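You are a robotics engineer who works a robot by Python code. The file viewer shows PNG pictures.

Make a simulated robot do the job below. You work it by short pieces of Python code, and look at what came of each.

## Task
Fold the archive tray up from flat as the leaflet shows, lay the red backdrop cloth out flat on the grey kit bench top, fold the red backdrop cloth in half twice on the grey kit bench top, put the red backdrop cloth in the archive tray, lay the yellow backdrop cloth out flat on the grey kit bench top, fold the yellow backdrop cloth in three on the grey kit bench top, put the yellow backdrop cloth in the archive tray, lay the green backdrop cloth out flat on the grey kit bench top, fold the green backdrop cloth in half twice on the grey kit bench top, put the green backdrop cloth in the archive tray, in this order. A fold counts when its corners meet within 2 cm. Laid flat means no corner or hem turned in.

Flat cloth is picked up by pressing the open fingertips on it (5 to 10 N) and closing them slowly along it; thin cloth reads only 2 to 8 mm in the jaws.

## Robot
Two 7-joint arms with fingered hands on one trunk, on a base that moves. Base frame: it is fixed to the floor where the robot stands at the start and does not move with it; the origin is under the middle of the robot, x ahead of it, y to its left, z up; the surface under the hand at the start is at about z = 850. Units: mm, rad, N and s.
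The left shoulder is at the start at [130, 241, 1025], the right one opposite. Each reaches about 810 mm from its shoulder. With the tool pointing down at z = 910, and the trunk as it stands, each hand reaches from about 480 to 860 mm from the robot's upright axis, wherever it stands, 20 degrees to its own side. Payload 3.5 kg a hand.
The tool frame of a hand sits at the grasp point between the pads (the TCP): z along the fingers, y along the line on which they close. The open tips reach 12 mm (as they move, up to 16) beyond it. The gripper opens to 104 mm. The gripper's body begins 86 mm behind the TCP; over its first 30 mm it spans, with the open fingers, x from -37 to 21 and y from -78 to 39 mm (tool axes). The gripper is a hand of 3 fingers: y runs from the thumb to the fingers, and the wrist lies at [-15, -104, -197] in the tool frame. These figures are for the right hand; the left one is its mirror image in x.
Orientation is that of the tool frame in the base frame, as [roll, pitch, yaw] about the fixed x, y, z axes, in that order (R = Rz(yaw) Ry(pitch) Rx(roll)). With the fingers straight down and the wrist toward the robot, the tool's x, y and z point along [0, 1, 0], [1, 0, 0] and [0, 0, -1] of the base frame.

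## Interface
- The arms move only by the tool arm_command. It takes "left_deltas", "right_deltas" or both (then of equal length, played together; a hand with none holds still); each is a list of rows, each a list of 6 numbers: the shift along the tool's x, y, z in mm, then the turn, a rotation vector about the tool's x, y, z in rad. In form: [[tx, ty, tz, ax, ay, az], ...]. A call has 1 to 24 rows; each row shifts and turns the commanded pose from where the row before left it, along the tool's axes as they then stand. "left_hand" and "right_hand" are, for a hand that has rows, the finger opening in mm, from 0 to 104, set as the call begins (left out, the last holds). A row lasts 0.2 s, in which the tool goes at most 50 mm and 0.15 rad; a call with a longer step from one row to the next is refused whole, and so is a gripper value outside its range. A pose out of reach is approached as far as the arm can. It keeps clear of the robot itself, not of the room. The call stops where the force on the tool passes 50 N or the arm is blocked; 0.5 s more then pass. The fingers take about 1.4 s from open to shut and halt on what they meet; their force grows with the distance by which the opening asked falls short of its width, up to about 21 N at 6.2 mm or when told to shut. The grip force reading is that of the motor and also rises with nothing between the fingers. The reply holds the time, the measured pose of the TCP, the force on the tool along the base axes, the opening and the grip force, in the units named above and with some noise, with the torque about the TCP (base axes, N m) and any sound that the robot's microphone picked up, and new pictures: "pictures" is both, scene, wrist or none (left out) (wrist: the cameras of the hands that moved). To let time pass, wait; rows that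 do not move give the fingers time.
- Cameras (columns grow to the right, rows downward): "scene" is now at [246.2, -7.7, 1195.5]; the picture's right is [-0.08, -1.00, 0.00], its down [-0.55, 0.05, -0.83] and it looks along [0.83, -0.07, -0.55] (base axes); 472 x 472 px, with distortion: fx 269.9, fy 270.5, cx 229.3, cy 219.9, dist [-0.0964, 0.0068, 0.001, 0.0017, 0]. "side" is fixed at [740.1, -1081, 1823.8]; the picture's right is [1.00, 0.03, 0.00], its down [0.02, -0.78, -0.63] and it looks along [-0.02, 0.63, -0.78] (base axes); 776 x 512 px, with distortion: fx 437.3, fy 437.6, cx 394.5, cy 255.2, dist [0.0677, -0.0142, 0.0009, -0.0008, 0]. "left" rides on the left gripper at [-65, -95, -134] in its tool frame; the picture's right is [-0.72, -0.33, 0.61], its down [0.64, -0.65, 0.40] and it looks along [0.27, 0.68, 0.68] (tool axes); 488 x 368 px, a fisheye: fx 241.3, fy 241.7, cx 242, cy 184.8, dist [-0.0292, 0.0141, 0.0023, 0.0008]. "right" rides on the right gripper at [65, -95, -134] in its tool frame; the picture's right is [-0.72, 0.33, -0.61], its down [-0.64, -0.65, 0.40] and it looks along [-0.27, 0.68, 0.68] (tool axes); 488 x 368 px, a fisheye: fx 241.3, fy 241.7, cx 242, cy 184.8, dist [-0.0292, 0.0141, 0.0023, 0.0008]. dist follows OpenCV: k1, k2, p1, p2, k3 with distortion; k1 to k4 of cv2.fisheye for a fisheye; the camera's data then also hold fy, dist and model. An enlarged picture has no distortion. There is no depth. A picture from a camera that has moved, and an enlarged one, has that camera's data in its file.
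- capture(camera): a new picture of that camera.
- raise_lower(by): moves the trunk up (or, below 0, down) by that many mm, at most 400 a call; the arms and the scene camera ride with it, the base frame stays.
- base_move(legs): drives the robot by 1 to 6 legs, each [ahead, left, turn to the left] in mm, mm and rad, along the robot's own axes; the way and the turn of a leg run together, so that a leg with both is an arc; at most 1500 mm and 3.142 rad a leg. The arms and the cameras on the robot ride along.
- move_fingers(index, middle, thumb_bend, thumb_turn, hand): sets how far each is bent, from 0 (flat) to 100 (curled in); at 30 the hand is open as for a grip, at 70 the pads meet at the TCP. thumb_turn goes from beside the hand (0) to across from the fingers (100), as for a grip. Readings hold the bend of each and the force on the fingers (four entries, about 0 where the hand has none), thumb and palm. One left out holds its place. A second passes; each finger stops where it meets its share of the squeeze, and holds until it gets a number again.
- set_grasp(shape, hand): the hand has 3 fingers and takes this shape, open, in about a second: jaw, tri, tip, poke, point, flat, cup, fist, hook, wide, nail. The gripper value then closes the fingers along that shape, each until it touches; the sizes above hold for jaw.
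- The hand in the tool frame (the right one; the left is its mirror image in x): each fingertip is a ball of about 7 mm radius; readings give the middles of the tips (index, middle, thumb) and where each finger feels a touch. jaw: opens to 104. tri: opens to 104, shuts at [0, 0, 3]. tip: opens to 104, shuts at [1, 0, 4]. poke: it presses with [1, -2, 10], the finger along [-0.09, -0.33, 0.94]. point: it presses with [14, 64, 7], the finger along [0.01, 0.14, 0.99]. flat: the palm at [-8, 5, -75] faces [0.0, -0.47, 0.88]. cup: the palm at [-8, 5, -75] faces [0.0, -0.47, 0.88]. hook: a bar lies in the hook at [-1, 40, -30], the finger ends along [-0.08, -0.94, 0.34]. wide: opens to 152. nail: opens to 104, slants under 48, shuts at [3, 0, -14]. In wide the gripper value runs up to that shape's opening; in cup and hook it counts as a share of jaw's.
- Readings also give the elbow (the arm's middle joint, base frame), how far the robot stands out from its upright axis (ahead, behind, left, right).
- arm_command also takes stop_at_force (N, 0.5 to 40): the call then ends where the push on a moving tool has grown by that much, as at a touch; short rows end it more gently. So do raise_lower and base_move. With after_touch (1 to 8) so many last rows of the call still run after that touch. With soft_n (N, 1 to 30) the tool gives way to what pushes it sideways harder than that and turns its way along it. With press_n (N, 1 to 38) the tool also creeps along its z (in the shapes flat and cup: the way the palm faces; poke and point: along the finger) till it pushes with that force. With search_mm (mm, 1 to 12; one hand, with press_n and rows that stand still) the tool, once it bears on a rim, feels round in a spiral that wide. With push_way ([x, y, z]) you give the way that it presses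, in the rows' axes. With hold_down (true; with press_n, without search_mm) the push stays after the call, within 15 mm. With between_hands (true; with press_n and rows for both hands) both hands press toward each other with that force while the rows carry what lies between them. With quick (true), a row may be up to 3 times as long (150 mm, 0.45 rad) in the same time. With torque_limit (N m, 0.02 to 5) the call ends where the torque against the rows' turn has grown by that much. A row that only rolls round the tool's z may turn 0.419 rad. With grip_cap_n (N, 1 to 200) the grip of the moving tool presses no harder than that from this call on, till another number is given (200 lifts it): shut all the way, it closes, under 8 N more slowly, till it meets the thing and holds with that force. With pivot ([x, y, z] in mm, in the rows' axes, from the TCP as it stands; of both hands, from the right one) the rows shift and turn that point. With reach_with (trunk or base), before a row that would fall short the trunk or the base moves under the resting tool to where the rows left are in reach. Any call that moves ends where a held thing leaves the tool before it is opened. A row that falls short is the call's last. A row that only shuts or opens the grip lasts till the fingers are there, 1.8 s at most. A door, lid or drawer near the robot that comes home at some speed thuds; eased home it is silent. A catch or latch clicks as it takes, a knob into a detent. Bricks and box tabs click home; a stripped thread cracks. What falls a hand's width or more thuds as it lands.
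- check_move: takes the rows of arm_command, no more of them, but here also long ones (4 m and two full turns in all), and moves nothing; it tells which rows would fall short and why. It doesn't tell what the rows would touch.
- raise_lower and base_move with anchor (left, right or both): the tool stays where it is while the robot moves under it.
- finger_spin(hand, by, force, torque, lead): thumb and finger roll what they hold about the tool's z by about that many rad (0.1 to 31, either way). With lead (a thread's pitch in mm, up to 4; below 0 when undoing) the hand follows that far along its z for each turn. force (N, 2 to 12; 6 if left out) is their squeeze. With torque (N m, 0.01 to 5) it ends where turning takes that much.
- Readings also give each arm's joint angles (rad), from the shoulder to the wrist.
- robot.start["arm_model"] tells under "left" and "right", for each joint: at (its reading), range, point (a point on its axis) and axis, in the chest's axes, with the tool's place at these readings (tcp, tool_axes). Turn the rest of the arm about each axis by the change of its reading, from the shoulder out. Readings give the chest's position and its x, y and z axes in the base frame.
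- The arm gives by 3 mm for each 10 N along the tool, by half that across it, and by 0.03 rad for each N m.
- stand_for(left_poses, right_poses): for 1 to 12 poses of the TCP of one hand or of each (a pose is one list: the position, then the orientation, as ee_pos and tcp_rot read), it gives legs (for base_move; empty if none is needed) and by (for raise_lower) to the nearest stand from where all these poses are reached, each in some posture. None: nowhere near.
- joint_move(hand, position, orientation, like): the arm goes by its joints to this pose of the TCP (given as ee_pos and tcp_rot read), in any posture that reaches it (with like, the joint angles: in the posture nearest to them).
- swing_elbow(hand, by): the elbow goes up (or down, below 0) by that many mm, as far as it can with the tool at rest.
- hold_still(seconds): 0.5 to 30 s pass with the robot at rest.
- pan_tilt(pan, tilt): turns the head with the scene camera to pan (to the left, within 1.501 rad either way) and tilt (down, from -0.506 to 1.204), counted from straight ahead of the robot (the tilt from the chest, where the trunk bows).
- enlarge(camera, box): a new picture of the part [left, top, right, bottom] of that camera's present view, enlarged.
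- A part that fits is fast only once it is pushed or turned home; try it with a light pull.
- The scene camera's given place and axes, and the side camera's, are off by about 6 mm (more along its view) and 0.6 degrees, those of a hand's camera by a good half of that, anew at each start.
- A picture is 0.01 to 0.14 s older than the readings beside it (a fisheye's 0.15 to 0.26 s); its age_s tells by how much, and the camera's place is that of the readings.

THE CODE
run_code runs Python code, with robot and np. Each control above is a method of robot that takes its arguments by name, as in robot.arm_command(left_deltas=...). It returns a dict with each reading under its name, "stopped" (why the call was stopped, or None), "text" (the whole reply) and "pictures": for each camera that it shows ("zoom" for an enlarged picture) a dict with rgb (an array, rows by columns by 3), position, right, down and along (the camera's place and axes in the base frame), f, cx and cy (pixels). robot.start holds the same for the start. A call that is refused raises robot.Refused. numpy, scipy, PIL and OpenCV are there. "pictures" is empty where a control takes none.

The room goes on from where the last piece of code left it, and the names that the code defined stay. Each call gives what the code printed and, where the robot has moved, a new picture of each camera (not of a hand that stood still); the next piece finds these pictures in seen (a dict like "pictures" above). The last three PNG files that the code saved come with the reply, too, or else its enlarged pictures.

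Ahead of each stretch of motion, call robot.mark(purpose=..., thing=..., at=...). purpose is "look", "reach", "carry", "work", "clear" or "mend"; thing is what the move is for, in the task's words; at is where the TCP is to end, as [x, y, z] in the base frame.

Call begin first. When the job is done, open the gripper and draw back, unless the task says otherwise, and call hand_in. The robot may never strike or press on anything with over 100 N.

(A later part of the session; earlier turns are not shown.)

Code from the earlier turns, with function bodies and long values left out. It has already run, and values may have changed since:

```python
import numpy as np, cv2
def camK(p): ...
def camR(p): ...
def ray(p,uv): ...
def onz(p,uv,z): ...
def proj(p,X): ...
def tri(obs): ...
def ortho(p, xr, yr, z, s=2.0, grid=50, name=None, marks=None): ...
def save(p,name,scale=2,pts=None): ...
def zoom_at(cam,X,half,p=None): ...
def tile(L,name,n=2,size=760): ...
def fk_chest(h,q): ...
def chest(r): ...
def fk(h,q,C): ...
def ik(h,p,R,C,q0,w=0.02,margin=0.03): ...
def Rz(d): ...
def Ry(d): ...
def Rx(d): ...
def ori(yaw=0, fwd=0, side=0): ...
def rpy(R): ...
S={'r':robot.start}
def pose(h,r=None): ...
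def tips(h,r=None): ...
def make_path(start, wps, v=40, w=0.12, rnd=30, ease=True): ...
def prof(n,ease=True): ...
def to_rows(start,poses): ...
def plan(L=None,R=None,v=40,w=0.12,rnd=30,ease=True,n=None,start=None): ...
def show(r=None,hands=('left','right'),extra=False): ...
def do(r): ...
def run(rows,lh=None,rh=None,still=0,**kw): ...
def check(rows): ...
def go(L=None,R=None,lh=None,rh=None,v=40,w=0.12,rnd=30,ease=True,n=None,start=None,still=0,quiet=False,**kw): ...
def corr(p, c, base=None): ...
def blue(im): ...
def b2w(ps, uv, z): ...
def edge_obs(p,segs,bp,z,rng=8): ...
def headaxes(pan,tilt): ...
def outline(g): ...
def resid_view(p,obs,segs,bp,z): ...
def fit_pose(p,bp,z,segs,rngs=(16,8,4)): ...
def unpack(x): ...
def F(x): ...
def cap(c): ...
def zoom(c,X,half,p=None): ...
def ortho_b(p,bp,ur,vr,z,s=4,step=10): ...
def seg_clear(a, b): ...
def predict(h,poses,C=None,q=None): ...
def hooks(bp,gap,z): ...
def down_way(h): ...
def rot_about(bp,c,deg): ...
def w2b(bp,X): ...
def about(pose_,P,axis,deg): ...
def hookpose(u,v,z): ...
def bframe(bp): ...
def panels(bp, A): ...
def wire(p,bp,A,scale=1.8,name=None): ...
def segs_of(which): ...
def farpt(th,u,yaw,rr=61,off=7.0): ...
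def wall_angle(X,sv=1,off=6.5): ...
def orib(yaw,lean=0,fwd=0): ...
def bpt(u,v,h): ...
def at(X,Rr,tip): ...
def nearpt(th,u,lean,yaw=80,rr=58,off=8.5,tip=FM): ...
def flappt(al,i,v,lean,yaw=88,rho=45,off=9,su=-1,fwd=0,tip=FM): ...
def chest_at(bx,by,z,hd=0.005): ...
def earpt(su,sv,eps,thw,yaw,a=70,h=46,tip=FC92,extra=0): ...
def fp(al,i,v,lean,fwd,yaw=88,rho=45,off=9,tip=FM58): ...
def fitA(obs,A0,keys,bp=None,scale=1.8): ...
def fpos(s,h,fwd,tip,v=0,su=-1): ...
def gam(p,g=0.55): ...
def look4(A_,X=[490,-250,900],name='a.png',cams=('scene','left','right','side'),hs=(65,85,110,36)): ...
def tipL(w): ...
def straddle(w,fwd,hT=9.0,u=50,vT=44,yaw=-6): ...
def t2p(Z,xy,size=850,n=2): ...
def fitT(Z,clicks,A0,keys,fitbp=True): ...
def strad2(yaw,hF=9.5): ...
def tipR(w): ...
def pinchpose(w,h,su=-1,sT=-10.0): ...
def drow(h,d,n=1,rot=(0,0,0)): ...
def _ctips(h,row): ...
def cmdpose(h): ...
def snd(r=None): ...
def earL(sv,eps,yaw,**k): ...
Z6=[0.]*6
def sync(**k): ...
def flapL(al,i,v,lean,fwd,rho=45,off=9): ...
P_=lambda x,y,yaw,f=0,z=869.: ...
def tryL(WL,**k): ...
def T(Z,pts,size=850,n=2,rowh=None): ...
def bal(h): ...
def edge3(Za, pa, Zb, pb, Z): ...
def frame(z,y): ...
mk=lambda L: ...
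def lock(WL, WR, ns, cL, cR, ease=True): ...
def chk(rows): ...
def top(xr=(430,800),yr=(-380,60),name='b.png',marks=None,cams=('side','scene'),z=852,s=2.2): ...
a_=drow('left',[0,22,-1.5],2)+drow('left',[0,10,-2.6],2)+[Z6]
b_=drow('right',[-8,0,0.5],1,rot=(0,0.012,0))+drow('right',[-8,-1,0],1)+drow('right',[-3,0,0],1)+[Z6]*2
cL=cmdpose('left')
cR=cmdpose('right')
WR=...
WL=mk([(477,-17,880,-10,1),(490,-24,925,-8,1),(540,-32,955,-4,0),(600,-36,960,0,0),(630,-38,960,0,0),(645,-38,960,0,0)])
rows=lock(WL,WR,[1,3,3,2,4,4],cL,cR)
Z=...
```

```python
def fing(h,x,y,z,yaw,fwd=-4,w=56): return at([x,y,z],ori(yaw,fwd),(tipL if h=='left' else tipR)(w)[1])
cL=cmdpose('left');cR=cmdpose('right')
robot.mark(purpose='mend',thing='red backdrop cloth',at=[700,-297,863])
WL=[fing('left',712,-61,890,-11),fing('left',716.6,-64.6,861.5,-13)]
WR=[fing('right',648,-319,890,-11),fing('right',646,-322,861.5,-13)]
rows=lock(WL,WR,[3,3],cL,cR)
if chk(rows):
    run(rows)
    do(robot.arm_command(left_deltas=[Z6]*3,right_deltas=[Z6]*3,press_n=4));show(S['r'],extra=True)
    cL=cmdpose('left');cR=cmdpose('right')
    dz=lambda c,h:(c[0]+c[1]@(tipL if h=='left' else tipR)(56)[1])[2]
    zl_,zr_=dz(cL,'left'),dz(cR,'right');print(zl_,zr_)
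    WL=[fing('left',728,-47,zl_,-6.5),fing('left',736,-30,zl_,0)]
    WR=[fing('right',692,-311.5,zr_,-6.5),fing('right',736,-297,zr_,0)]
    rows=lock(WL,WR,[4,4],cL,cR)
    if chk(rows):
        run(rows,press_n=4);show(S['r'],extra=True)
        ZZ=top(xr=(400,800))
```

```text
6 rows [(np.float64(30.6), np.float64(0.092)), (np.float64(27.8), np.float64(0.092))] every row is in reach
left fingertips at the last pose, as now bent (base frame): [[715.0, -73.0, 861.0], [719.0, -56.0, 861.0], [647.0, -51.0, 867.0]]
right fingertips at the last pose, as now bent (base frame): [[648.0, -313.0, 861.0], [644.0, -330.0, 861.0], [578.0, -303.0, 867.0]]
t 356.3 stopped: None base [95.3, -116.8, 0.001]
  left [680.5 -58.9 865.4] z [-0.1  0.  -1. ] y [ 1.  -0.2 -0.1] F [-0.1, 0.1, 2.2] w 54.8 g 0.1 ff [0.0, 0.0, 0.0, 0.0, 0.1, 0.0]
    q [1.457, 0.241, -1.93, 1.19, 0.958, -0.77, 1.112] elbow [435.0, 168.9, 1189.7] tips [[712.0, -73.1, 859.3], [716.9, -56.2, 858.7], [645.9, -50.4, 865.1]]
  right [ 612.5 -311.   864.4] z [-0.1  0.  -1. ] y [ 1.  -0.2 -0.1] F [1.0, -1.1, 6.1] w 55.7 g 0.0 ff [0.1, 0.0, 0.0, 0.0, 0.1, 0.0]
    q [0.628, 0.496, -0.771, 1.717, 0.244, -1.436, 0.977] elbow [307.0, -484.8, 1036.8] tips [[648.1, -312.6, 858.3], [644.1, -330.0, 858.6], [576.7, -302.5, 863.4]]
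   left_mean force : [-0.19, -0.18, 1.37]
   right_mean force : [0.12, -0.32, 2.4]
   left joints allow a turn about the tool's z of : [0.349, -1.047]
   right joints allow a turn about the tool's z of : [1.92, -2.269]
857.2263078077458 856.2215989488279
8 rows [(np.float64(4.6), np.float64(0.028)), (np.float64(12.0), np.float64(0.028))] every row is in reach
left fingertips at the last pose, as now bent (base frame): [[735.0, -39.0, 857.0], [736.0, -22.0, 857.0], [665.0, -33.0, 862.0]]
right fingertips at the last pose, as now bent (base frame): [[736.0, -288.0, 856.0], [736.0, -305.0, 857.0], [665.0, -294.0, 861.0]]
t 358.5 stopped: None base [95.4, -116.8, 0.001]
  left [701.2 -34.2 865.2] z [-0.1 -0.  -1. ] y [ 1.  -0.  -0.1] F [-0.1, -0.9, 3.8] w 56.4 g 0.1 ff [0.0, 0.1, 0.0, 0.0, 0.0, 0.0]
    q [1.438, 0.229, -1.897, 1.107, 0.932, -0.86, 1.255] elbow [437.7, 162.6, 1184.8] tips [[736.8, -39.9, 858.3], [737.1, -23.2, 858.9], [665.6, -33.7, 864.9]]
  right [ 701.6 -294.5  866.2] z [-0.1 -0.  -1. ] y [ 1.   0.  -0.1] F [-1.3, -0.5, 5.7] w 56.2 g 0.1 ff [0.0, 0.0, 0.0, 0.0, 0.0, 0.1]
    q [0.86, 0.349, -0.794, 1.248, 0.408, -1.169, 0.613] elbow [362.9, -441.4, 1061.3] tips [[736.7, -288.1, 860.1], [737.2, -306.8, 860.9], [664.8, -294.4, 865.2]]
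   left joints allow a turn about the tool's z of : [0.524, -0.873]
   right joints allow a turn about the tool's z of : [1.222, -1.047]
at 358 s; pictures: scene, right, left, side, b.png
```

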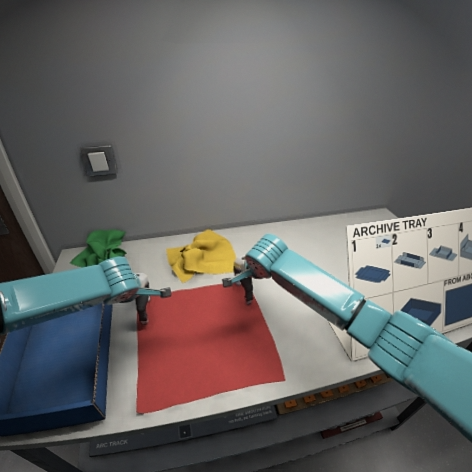

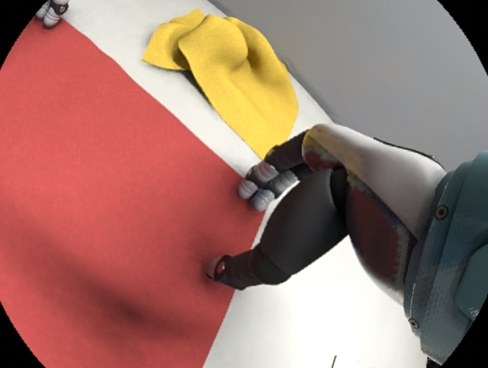

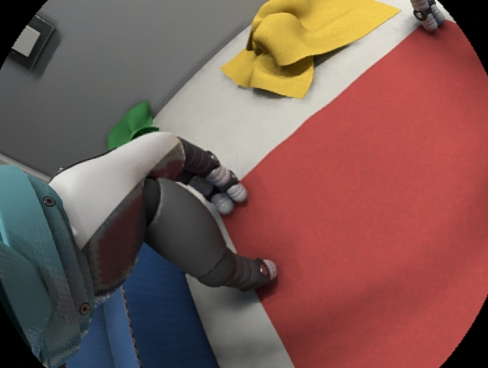

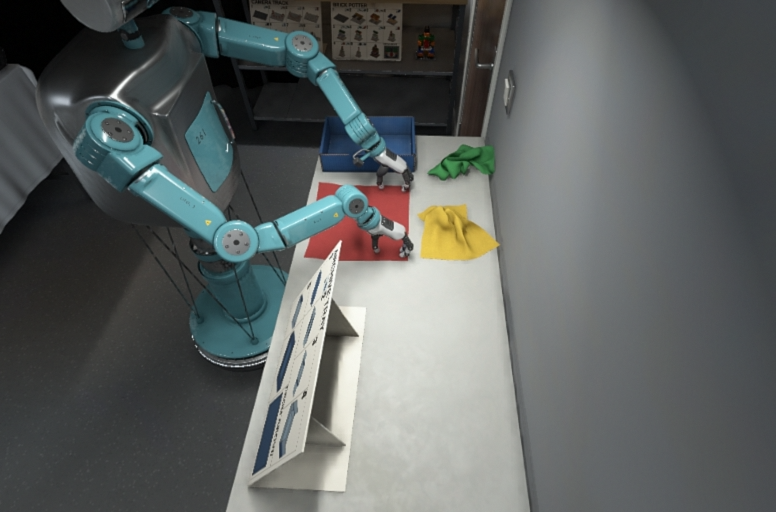

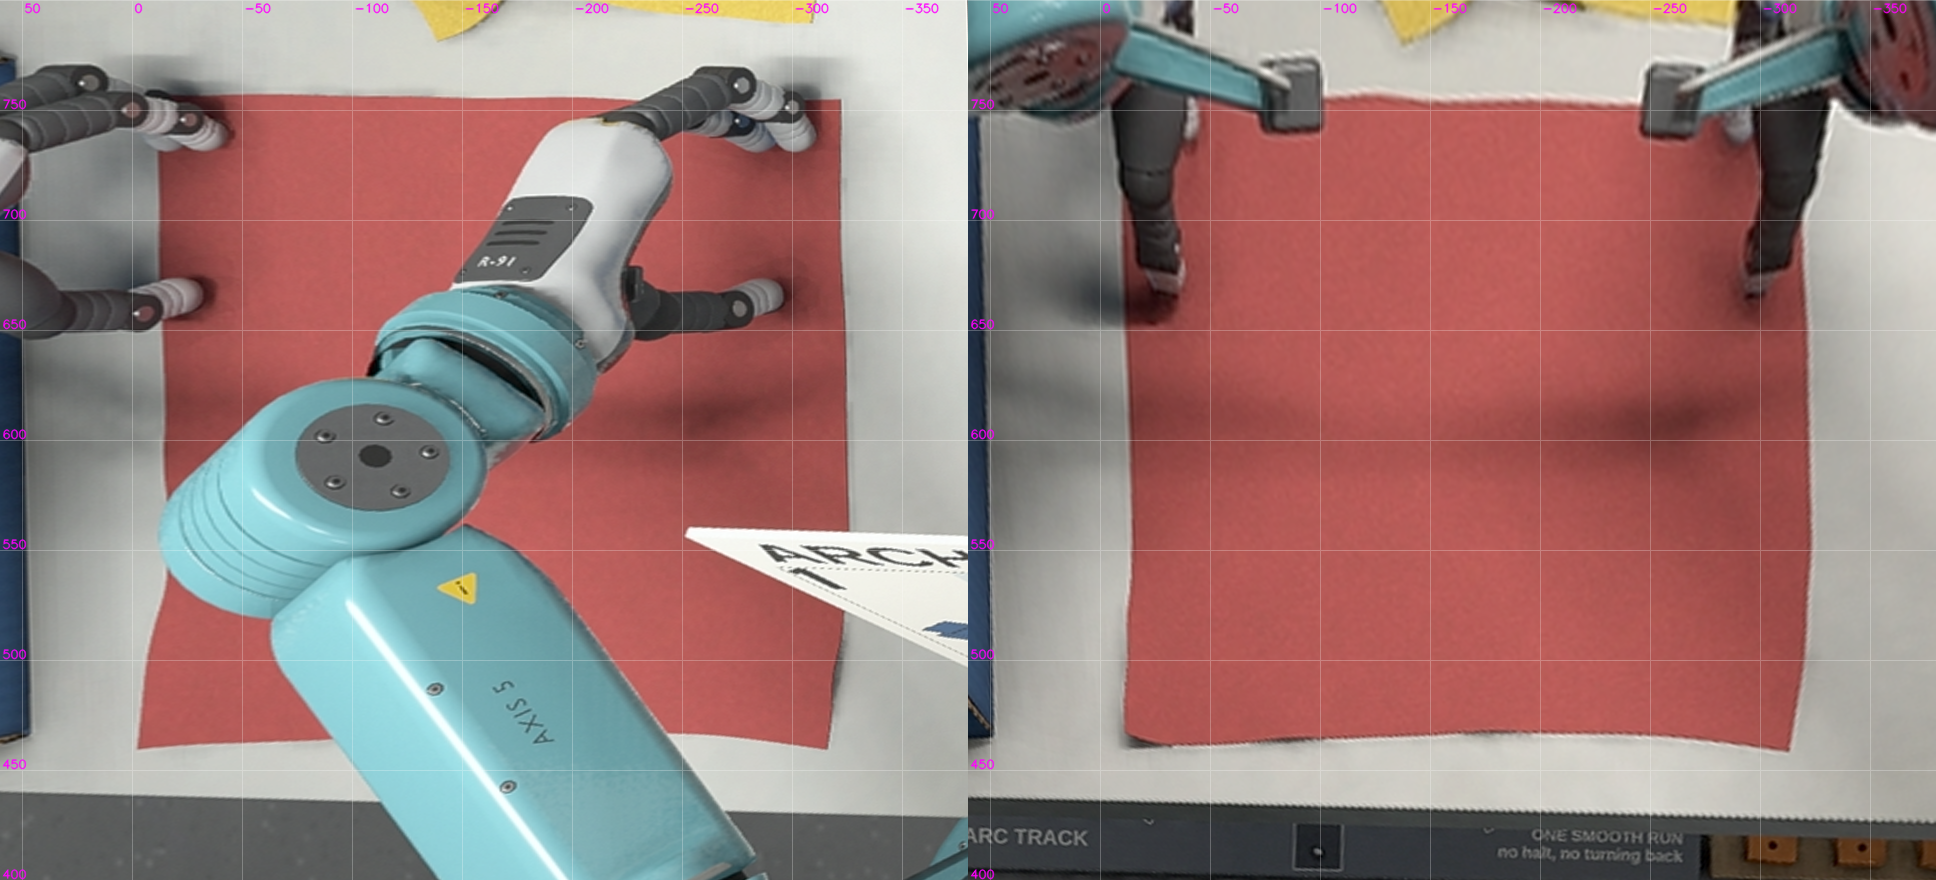

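```python
cL=cmdpose('left');cR=cmdpose('right')
robot.mark(purpose='reach',thing='red backdrop cloth',at=[722,-168,890])
WL=[(cL[0]+[0,0,16],cL[1]),(np.array([712,-33,892.]),ori(0,-.3))]
WR=[(cR[0]+[0,0,16],cR[1]),(np.array([722,-299,892.]),ori(0,-2.3))]
rows=lock(WL,WR,[2,2],cL,cR)
run(rows,lh=52,rh=52);do(robot.hold_still(seconds=1.5));show(S['r'],extra=True)
Z=[zoom('side',[500,-300,855],22),zoom('scene',[480,-25,855],28),zoom('left',[745,-25,852],50),zoom('right',[745,-305,852],50)]
tile([gam(z,0.7) for z in Z[2:]+Z[:2]],'a.png',2,850)
ZZ=top(xr=(400,800))
```

```text
t 361.3 stopped: None base [95.3, -116.8, 0.001]
  left [711.1 -32.5 891.1] z [-0.  0. -1.] y [ 1. -0. -0.] F [0.3, 0.2, 0.0] w 52.2 g 0.0 ff [0.1, 0.0, 0.1, 0.0, 0.0, 0.0]
    q [1.478, 0.258, -1.883, 1.178, 0.869, -0.892, 1.307] elbow [439.1, 175.1, 1197.1] tips [[743.8, -39.0, 886.7], [744.7, -21.8, 886.7], [676.7, -32.0, 889.0]]
  right [ 722.2 -299.7  892.1] z [-0. -0. -1.] y [ 1.  0. -0.] F [0.4, -0.1, -0.6] w 52.0 g 0.0 ff [0.1, 0.1, 0.0, 0.0, 0.0, 0.1]
    q [0.918, 0.34, -0.775, 1.218, 0.429, -1.178, 0.578] elbow [374.1, -440.3, 1076.1] tips [[755.4, -294.1, 886.5], [755.0, -311.0, 887.0], [687.4, -300.2, 890.1]]
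   left_mean force : [0.11, 0.12, 0.06]
   right_mean force : [-0.05, 0.01, 0.0]
at 361 s; pictures: scene, right, left, side, a.png, b.png
```

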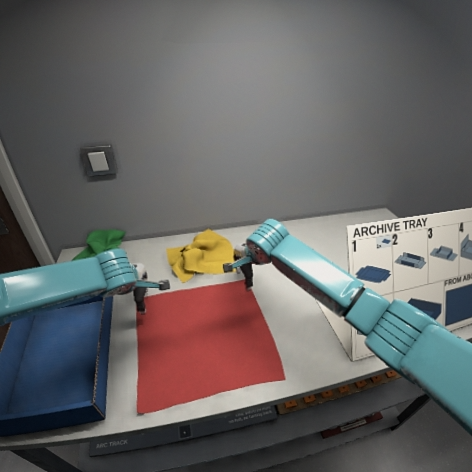

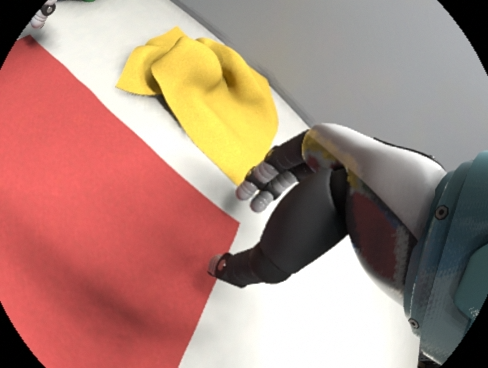

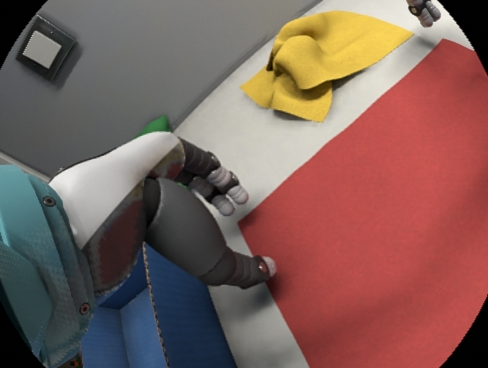

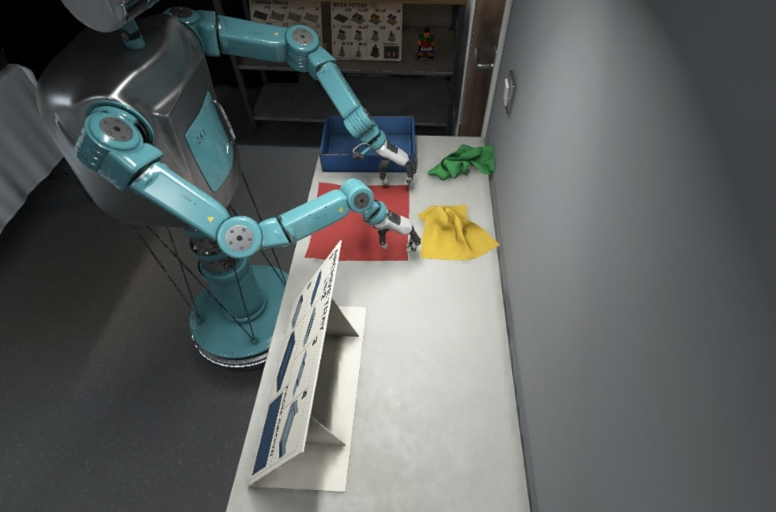

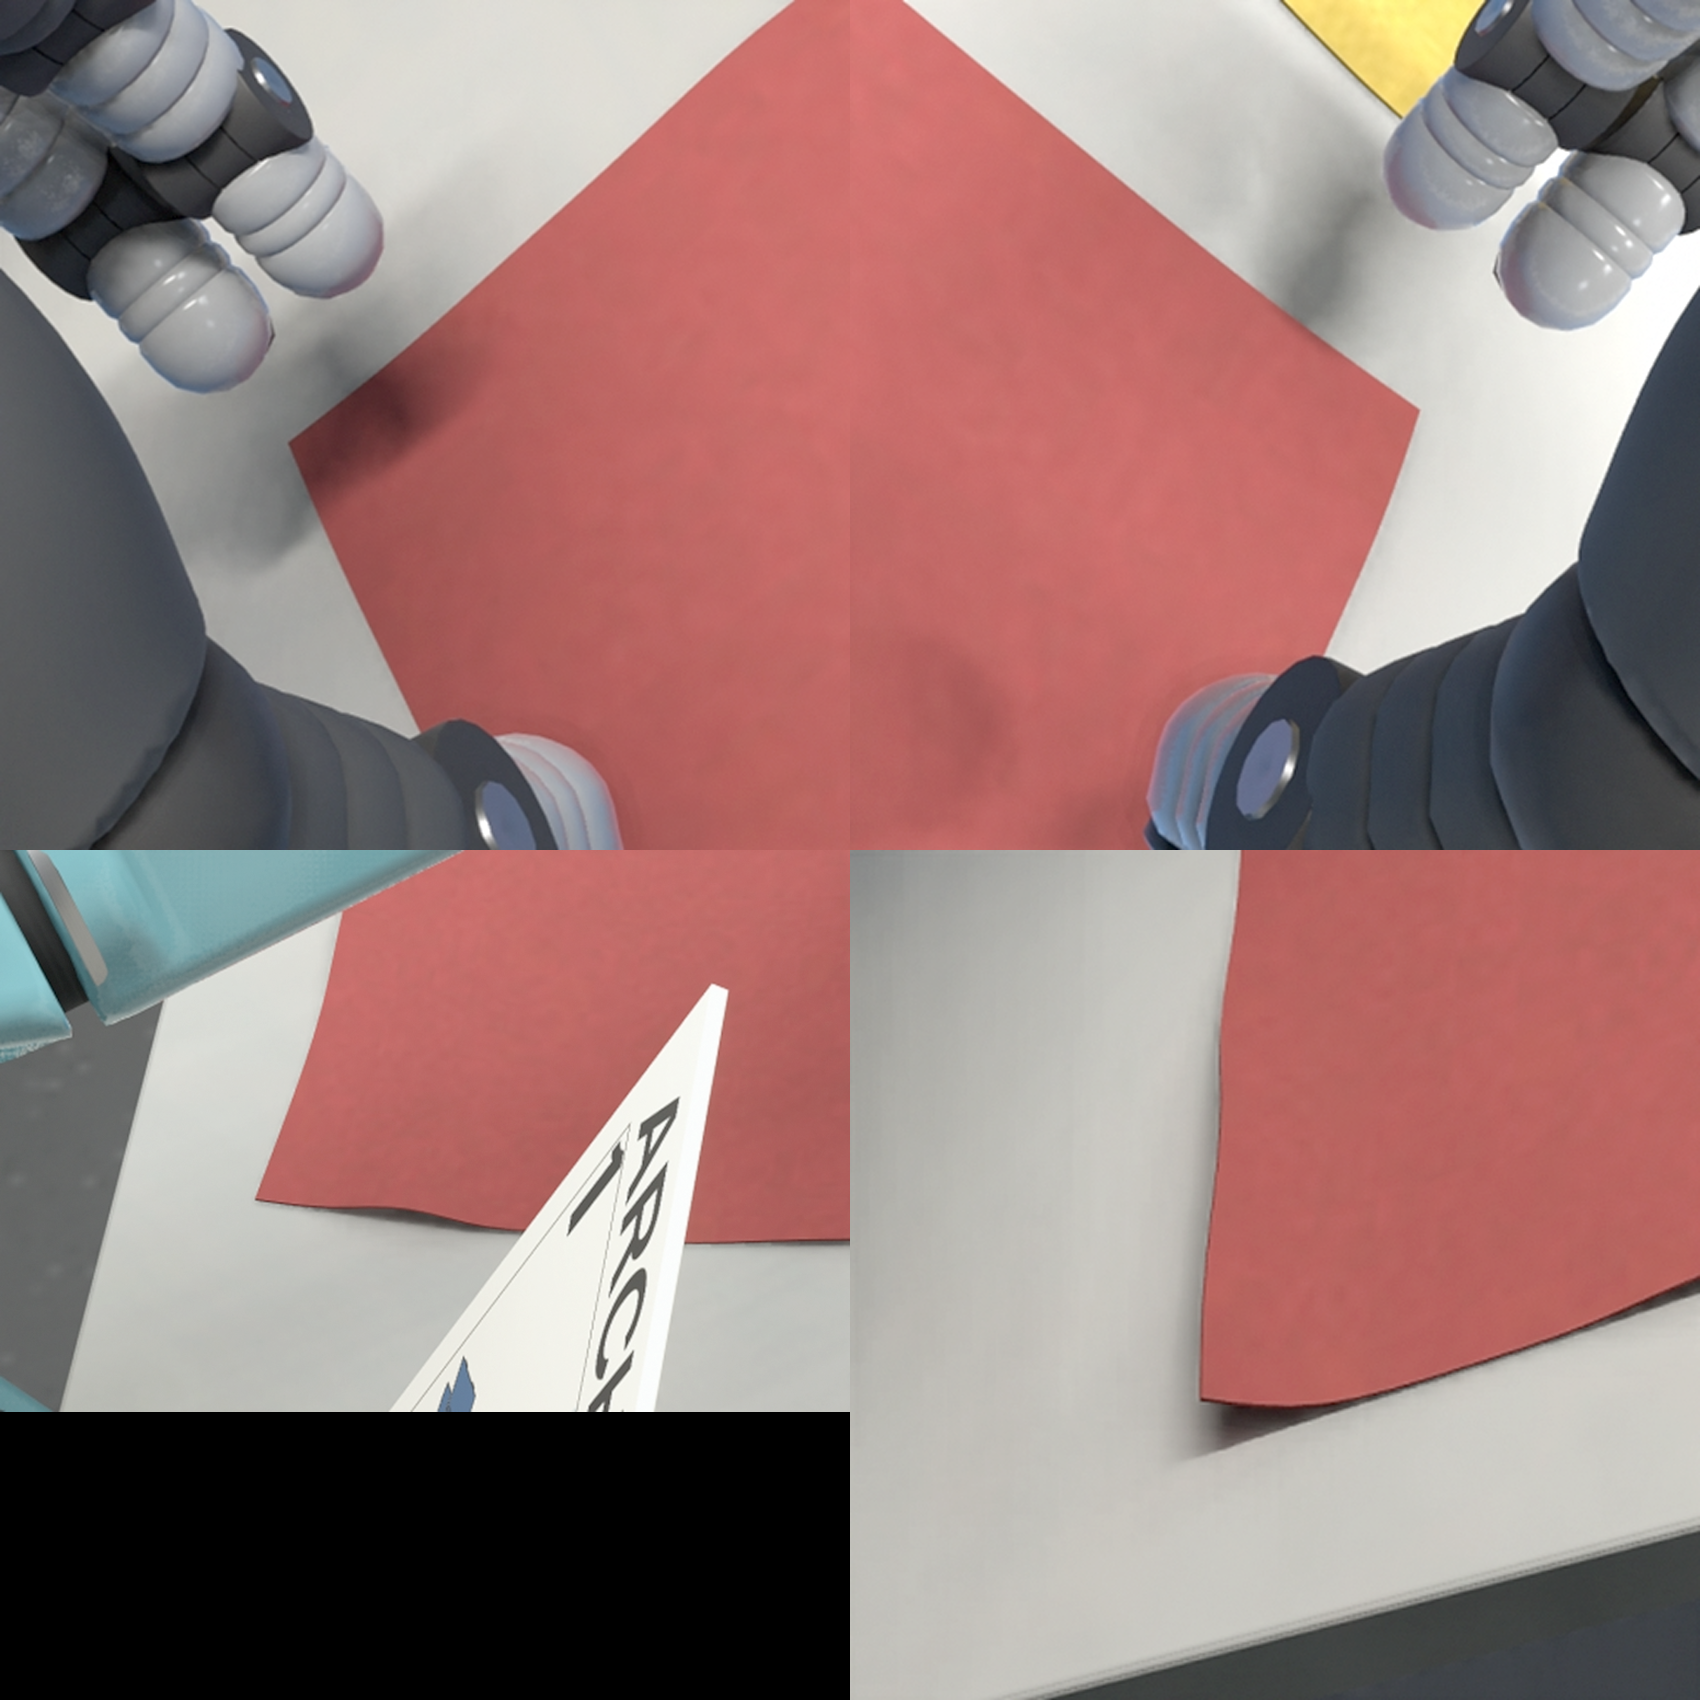

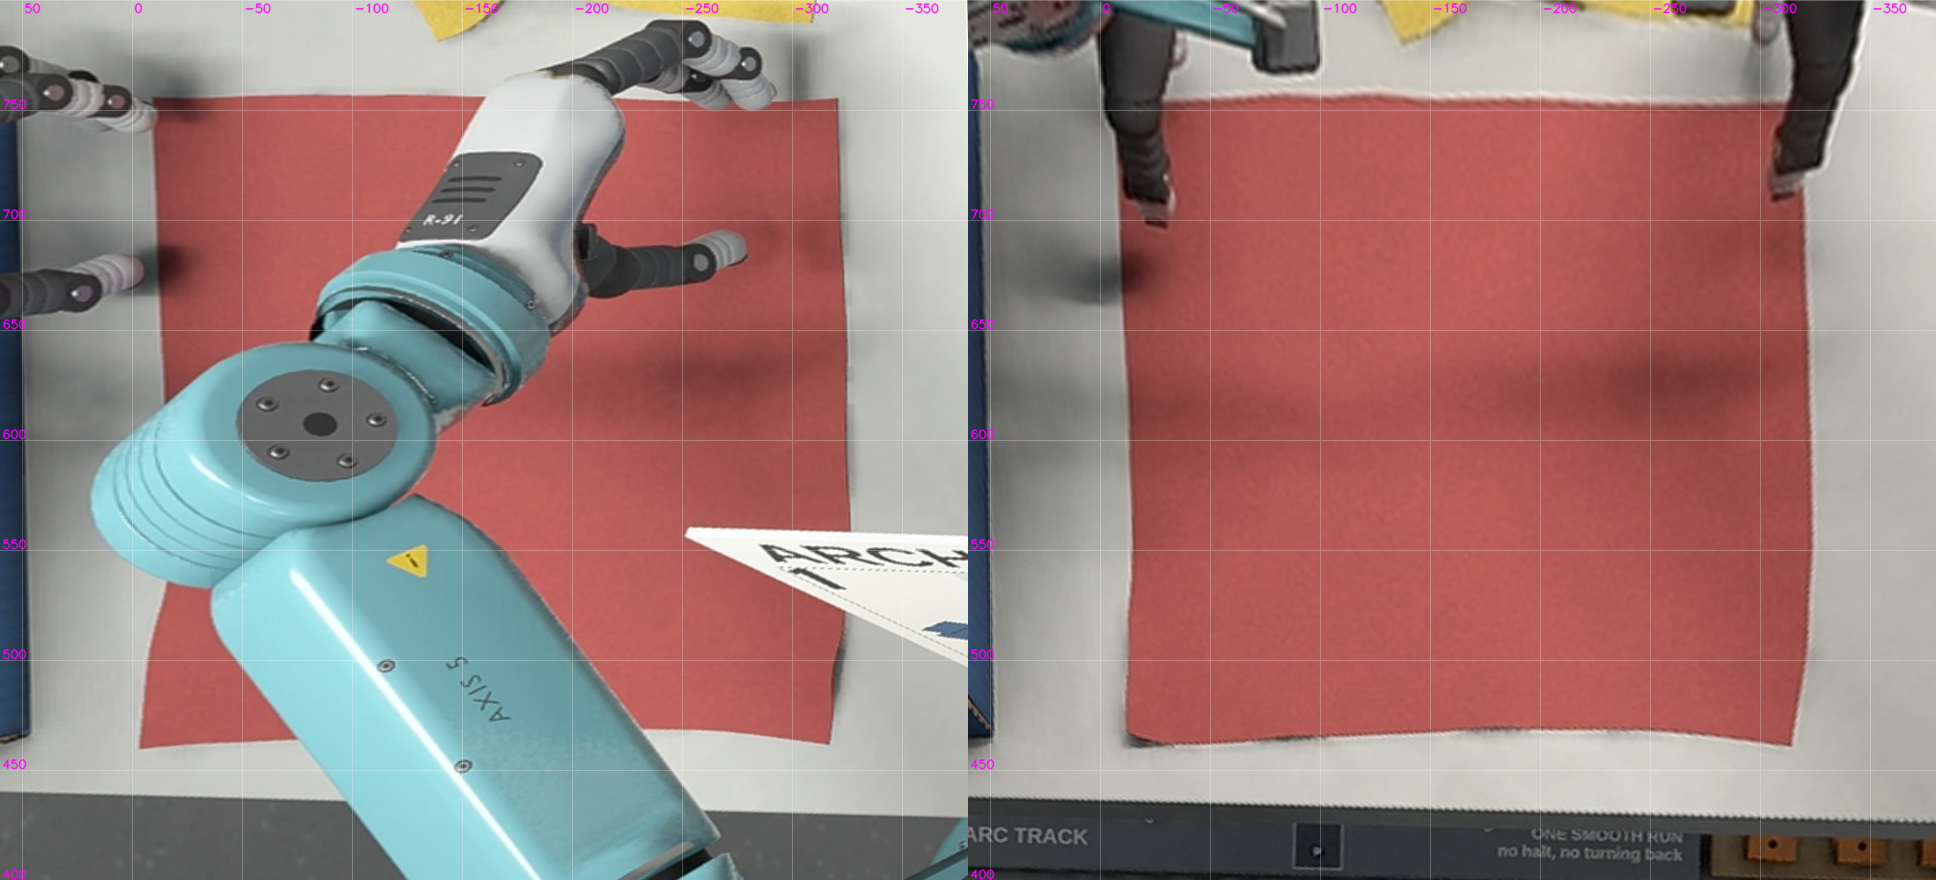

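```python
def ON(Z,pt,z=851.5,size=850,n=2):
    x,y=pt;zz_=Z[int(y//size)*n+int(x//size)];k=zz_['rgb'].shape[1]/size
    X=onz(zz_,((x%size+.5)*k-.5,(y%size+.5)*k-.5),z)[0];print(np.round(X,1));return X
ZA=Z[2:]+Z[:2]
fl=ON(ZA,(289,442));fr=ON(ZA,(1420,409));ON(ZA,(1200,260))
def tq(h):
    r_=S['r'];Rr=pose(h)[1];return (Rr.T@np.array(r_[h+'_wrist_torque']))[0],r_[h+'_contact_force'][2]
def settle(hs,N=7,target=0.06,maxit=2):
    do(robot.arm_command(**{h+'_deltas':[Z6]*4 for h in hs},press_n=N))
    for it in range(maxit):
        T_={h:tq(h) for h in hs};print({h:(round(a,3),b) for h,(a,b) in T_.items()})
        d={h:float(np.clip(0.057*(T_[h][0]-target)*(1.5 if abs(T_[h][0])>0.028*T_[h][1] else 1),-.025,.025)) for h in hs}
        if all(abs(T_[h][0]-target)<0.085 for h in hs): return True
        do(robot.arm_command(**{h+'_deltas':[[0,0,0,d[h],0,0],Z6] for h in hs},press_n=N))
    print({h:(round(tq(h)[0],3),tq(h)[1]) for h in hs})
cL=cmdpose('left');cR=cmdpose('right')
WL=[fing('left',fl[0]-8,fl[1]-20,861.5,0,-.3,52)]
WR=[fing('right',fr[0]+6.5,fr[1]+20,859.5,0,-2.3,52)]
print(WL[0][0],WR[0][0])
rows=lock(WL,WR,[3],cL,cR);run(rows)
settle(('left','right'));show(S['r'],extra=True)
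def handz(half=60,name='a.png',extra=()):
    Z=[zoom(h,pose(h)[0],half) for h in ('left','right')]+list(extra)
    tile([gam(z,0.7) for z in Z],name,2,850);return Z
Z=handz(extra=[zoom('side',pose(h)[0],18) for h in ('left','right')])
```

```text
[755.   -6.4 851.5]
[ 755.9 -319.6  851.5]
[ 752.7 -286.4  851.5]
[713.7 -29.1 865.4] [ 729.6 -296.9  864.5]
{'left': (np.float64(-0.07), 9.0), 'right': (np.float64(-0.19), 6.3)}
{'left': (np.float64(-0.11), 7.6), 'right': (np.float64(-0.2), 5.9)}
{'left': (np.float64(-0.08), 6.7), 'right': (np.float64(0.17), 7.8)}
t 365.2 stopped: None base [95.4, -116.8, 0.001]
  left [715.4 -30.2 863.4] z [ 0.  0. -1.] y [1. 0. 0.] F [-0.6, 0.8, 6.7] w 51.8 g 0.0 ff [0.0, 0.1, 0.0, 0.0, 0.1, 0.0]
    q [1.41, 0.232, -1.883, 1.098, 0.806, -0.833, 1.319] elbow [434.5, 166.6, 1178.4] tips [[747.9, -36.5, 859.8], [748.3, -19.2, 859.6], [681.0, -29.8, 860.7]]
  right [ 728.5 -297.4  862.1] z [ 0.  0. -1.] y [1. 0. 0.] F [0.9, -0.4, 7.8] w 52.9 g 0.2 ff [0.6, 1.0, 0.0, 0.0, 0.0, 0.0]
    q [0.887, 0.309, -0.78, 1.126, 0.379, -1.047, 0.583] elbow [370.3, -430.4, 1071.4] tips [[761.2, -290.9, 858.4], [762.9, -308.3, 858.1], [693.8, -297.9, 858.7]]
   right_touch : [[10.2, 35.8, 11.8], [-8.0, 32.8, 12.3], None]
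   left joints allow a turn about the tool's z of : [0.524, -0.873]
   right joints allow a turn about the tool's z of : [1.047, -1.047]
at 365 s; pictures: scene, right, left, side, a.png
```

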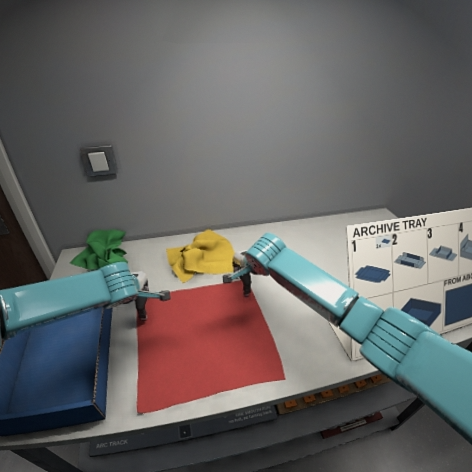

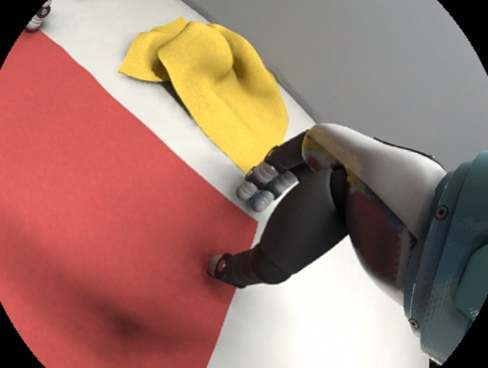

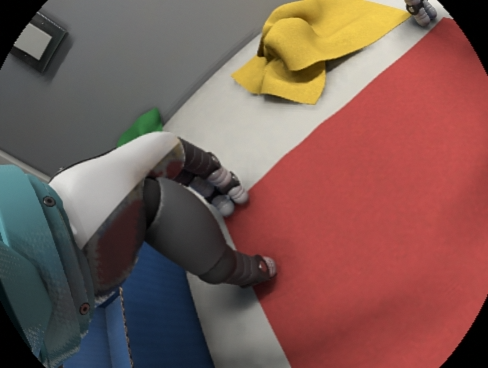

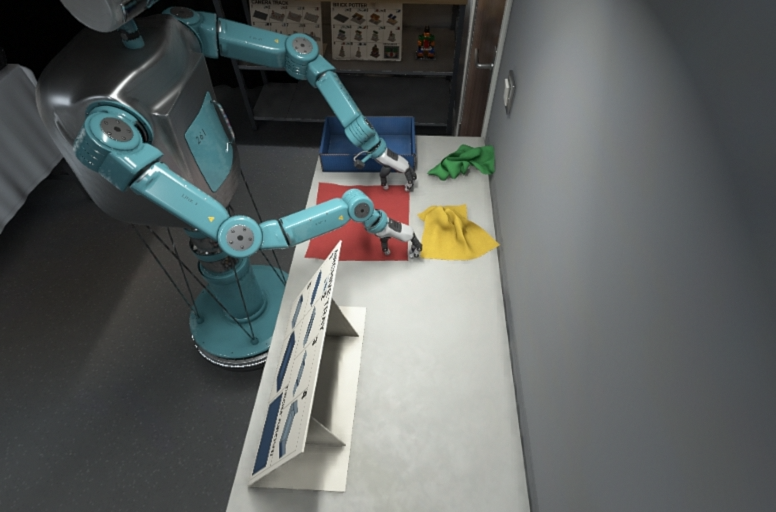

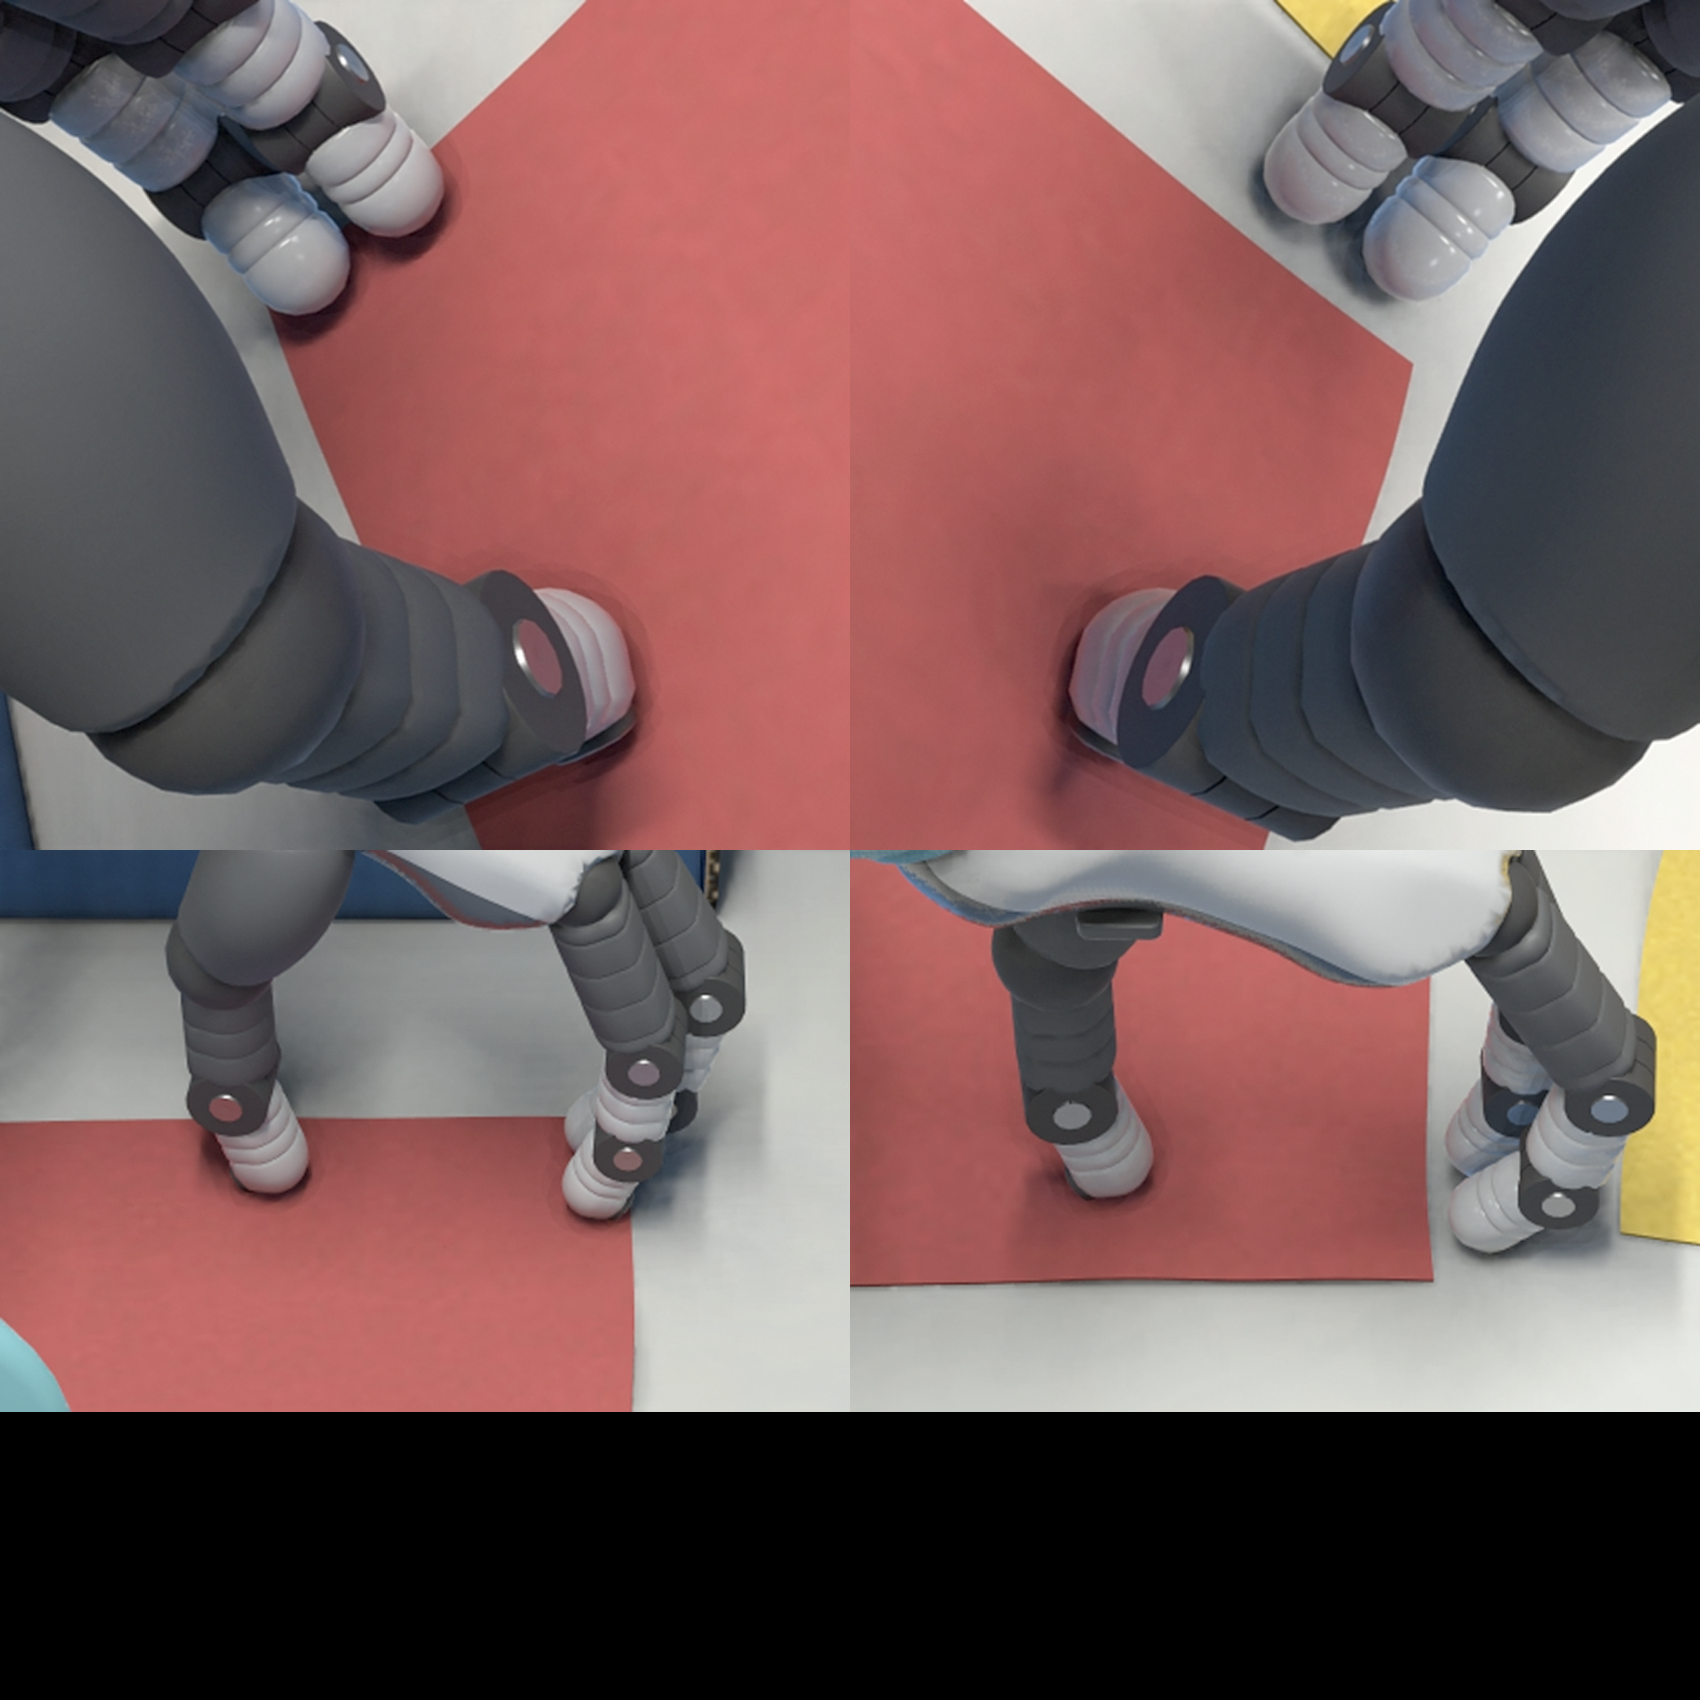

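```python
robot.mark(purpose='work',thing='red backdrop cloth',at=[722,-165,862])
do(robot.arm_command(left_deltas=[[0,0,0,-0.006,0,0]]+[Z6]*7,right_deltas=[Z6]*8,left_hand=0,right_hand=0,grip_cap_n=7.5,press_n=7));show(S['r'],extra=True);print(tq('left'),tq('right'))
Z=handz(extra=[zoom('side',pose(h)[0],18) for h in ('left','right')])
```

```text
t 367.4 stopped: None base [95.4, -116.8, 0.001]
  left [714.9 -30.3 863.7] z [ 0. -0. -1.] y [ 1. -0.  0.] F [1.1, -0.1, 5.3] w 8.1 g 2.7 ff [0.1, 0.0, 0.0, 0.0, 0.1, 0.0]
    q [1.41, 0.237, -1.883, 1.11, 0.791, -0.834, 1.333] elbow [433.9, 170.4, 1177.9] tips [[714.0, -36.4, 859.9], [718.1, -19.8, 859.4], [690.2, -30.3, 859.7]]
  right [ 728.  -297.6  862.6] z [ 0.  0. -1.] y [1. 0. 0.] F [-0.8, 1.0, 7.8] w 8.7 g 5.2 ff [0.1, 0.0, 0.0, 0.1, 0.0, 0.0]
    q [0.885, 0.312, -0.78, 1.131, 0.379, -1.051, 0.583] elbow [372.6, -430.9, 1069.6] tips [[727.4, -291.5, 859.6], [729.1, -308.4, 858.7], [699.4, -298.1, 860.0]]
   left_mean force : [-1.23, -0.31, 7.19]
   right_mean force : [-0.88, 0.16, 7.25]
   left joints allow a turn about the tool's z of : [0.524, -0.873]
   right joints allow a turn about the tool's z of : [1.047, -1.047]
(np.float64(0.009993853573179046), 5.3) (np.float64(0.13987816188131474), 7.8)
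at 368 s; pictures: scene, right, left, side, a.png
```

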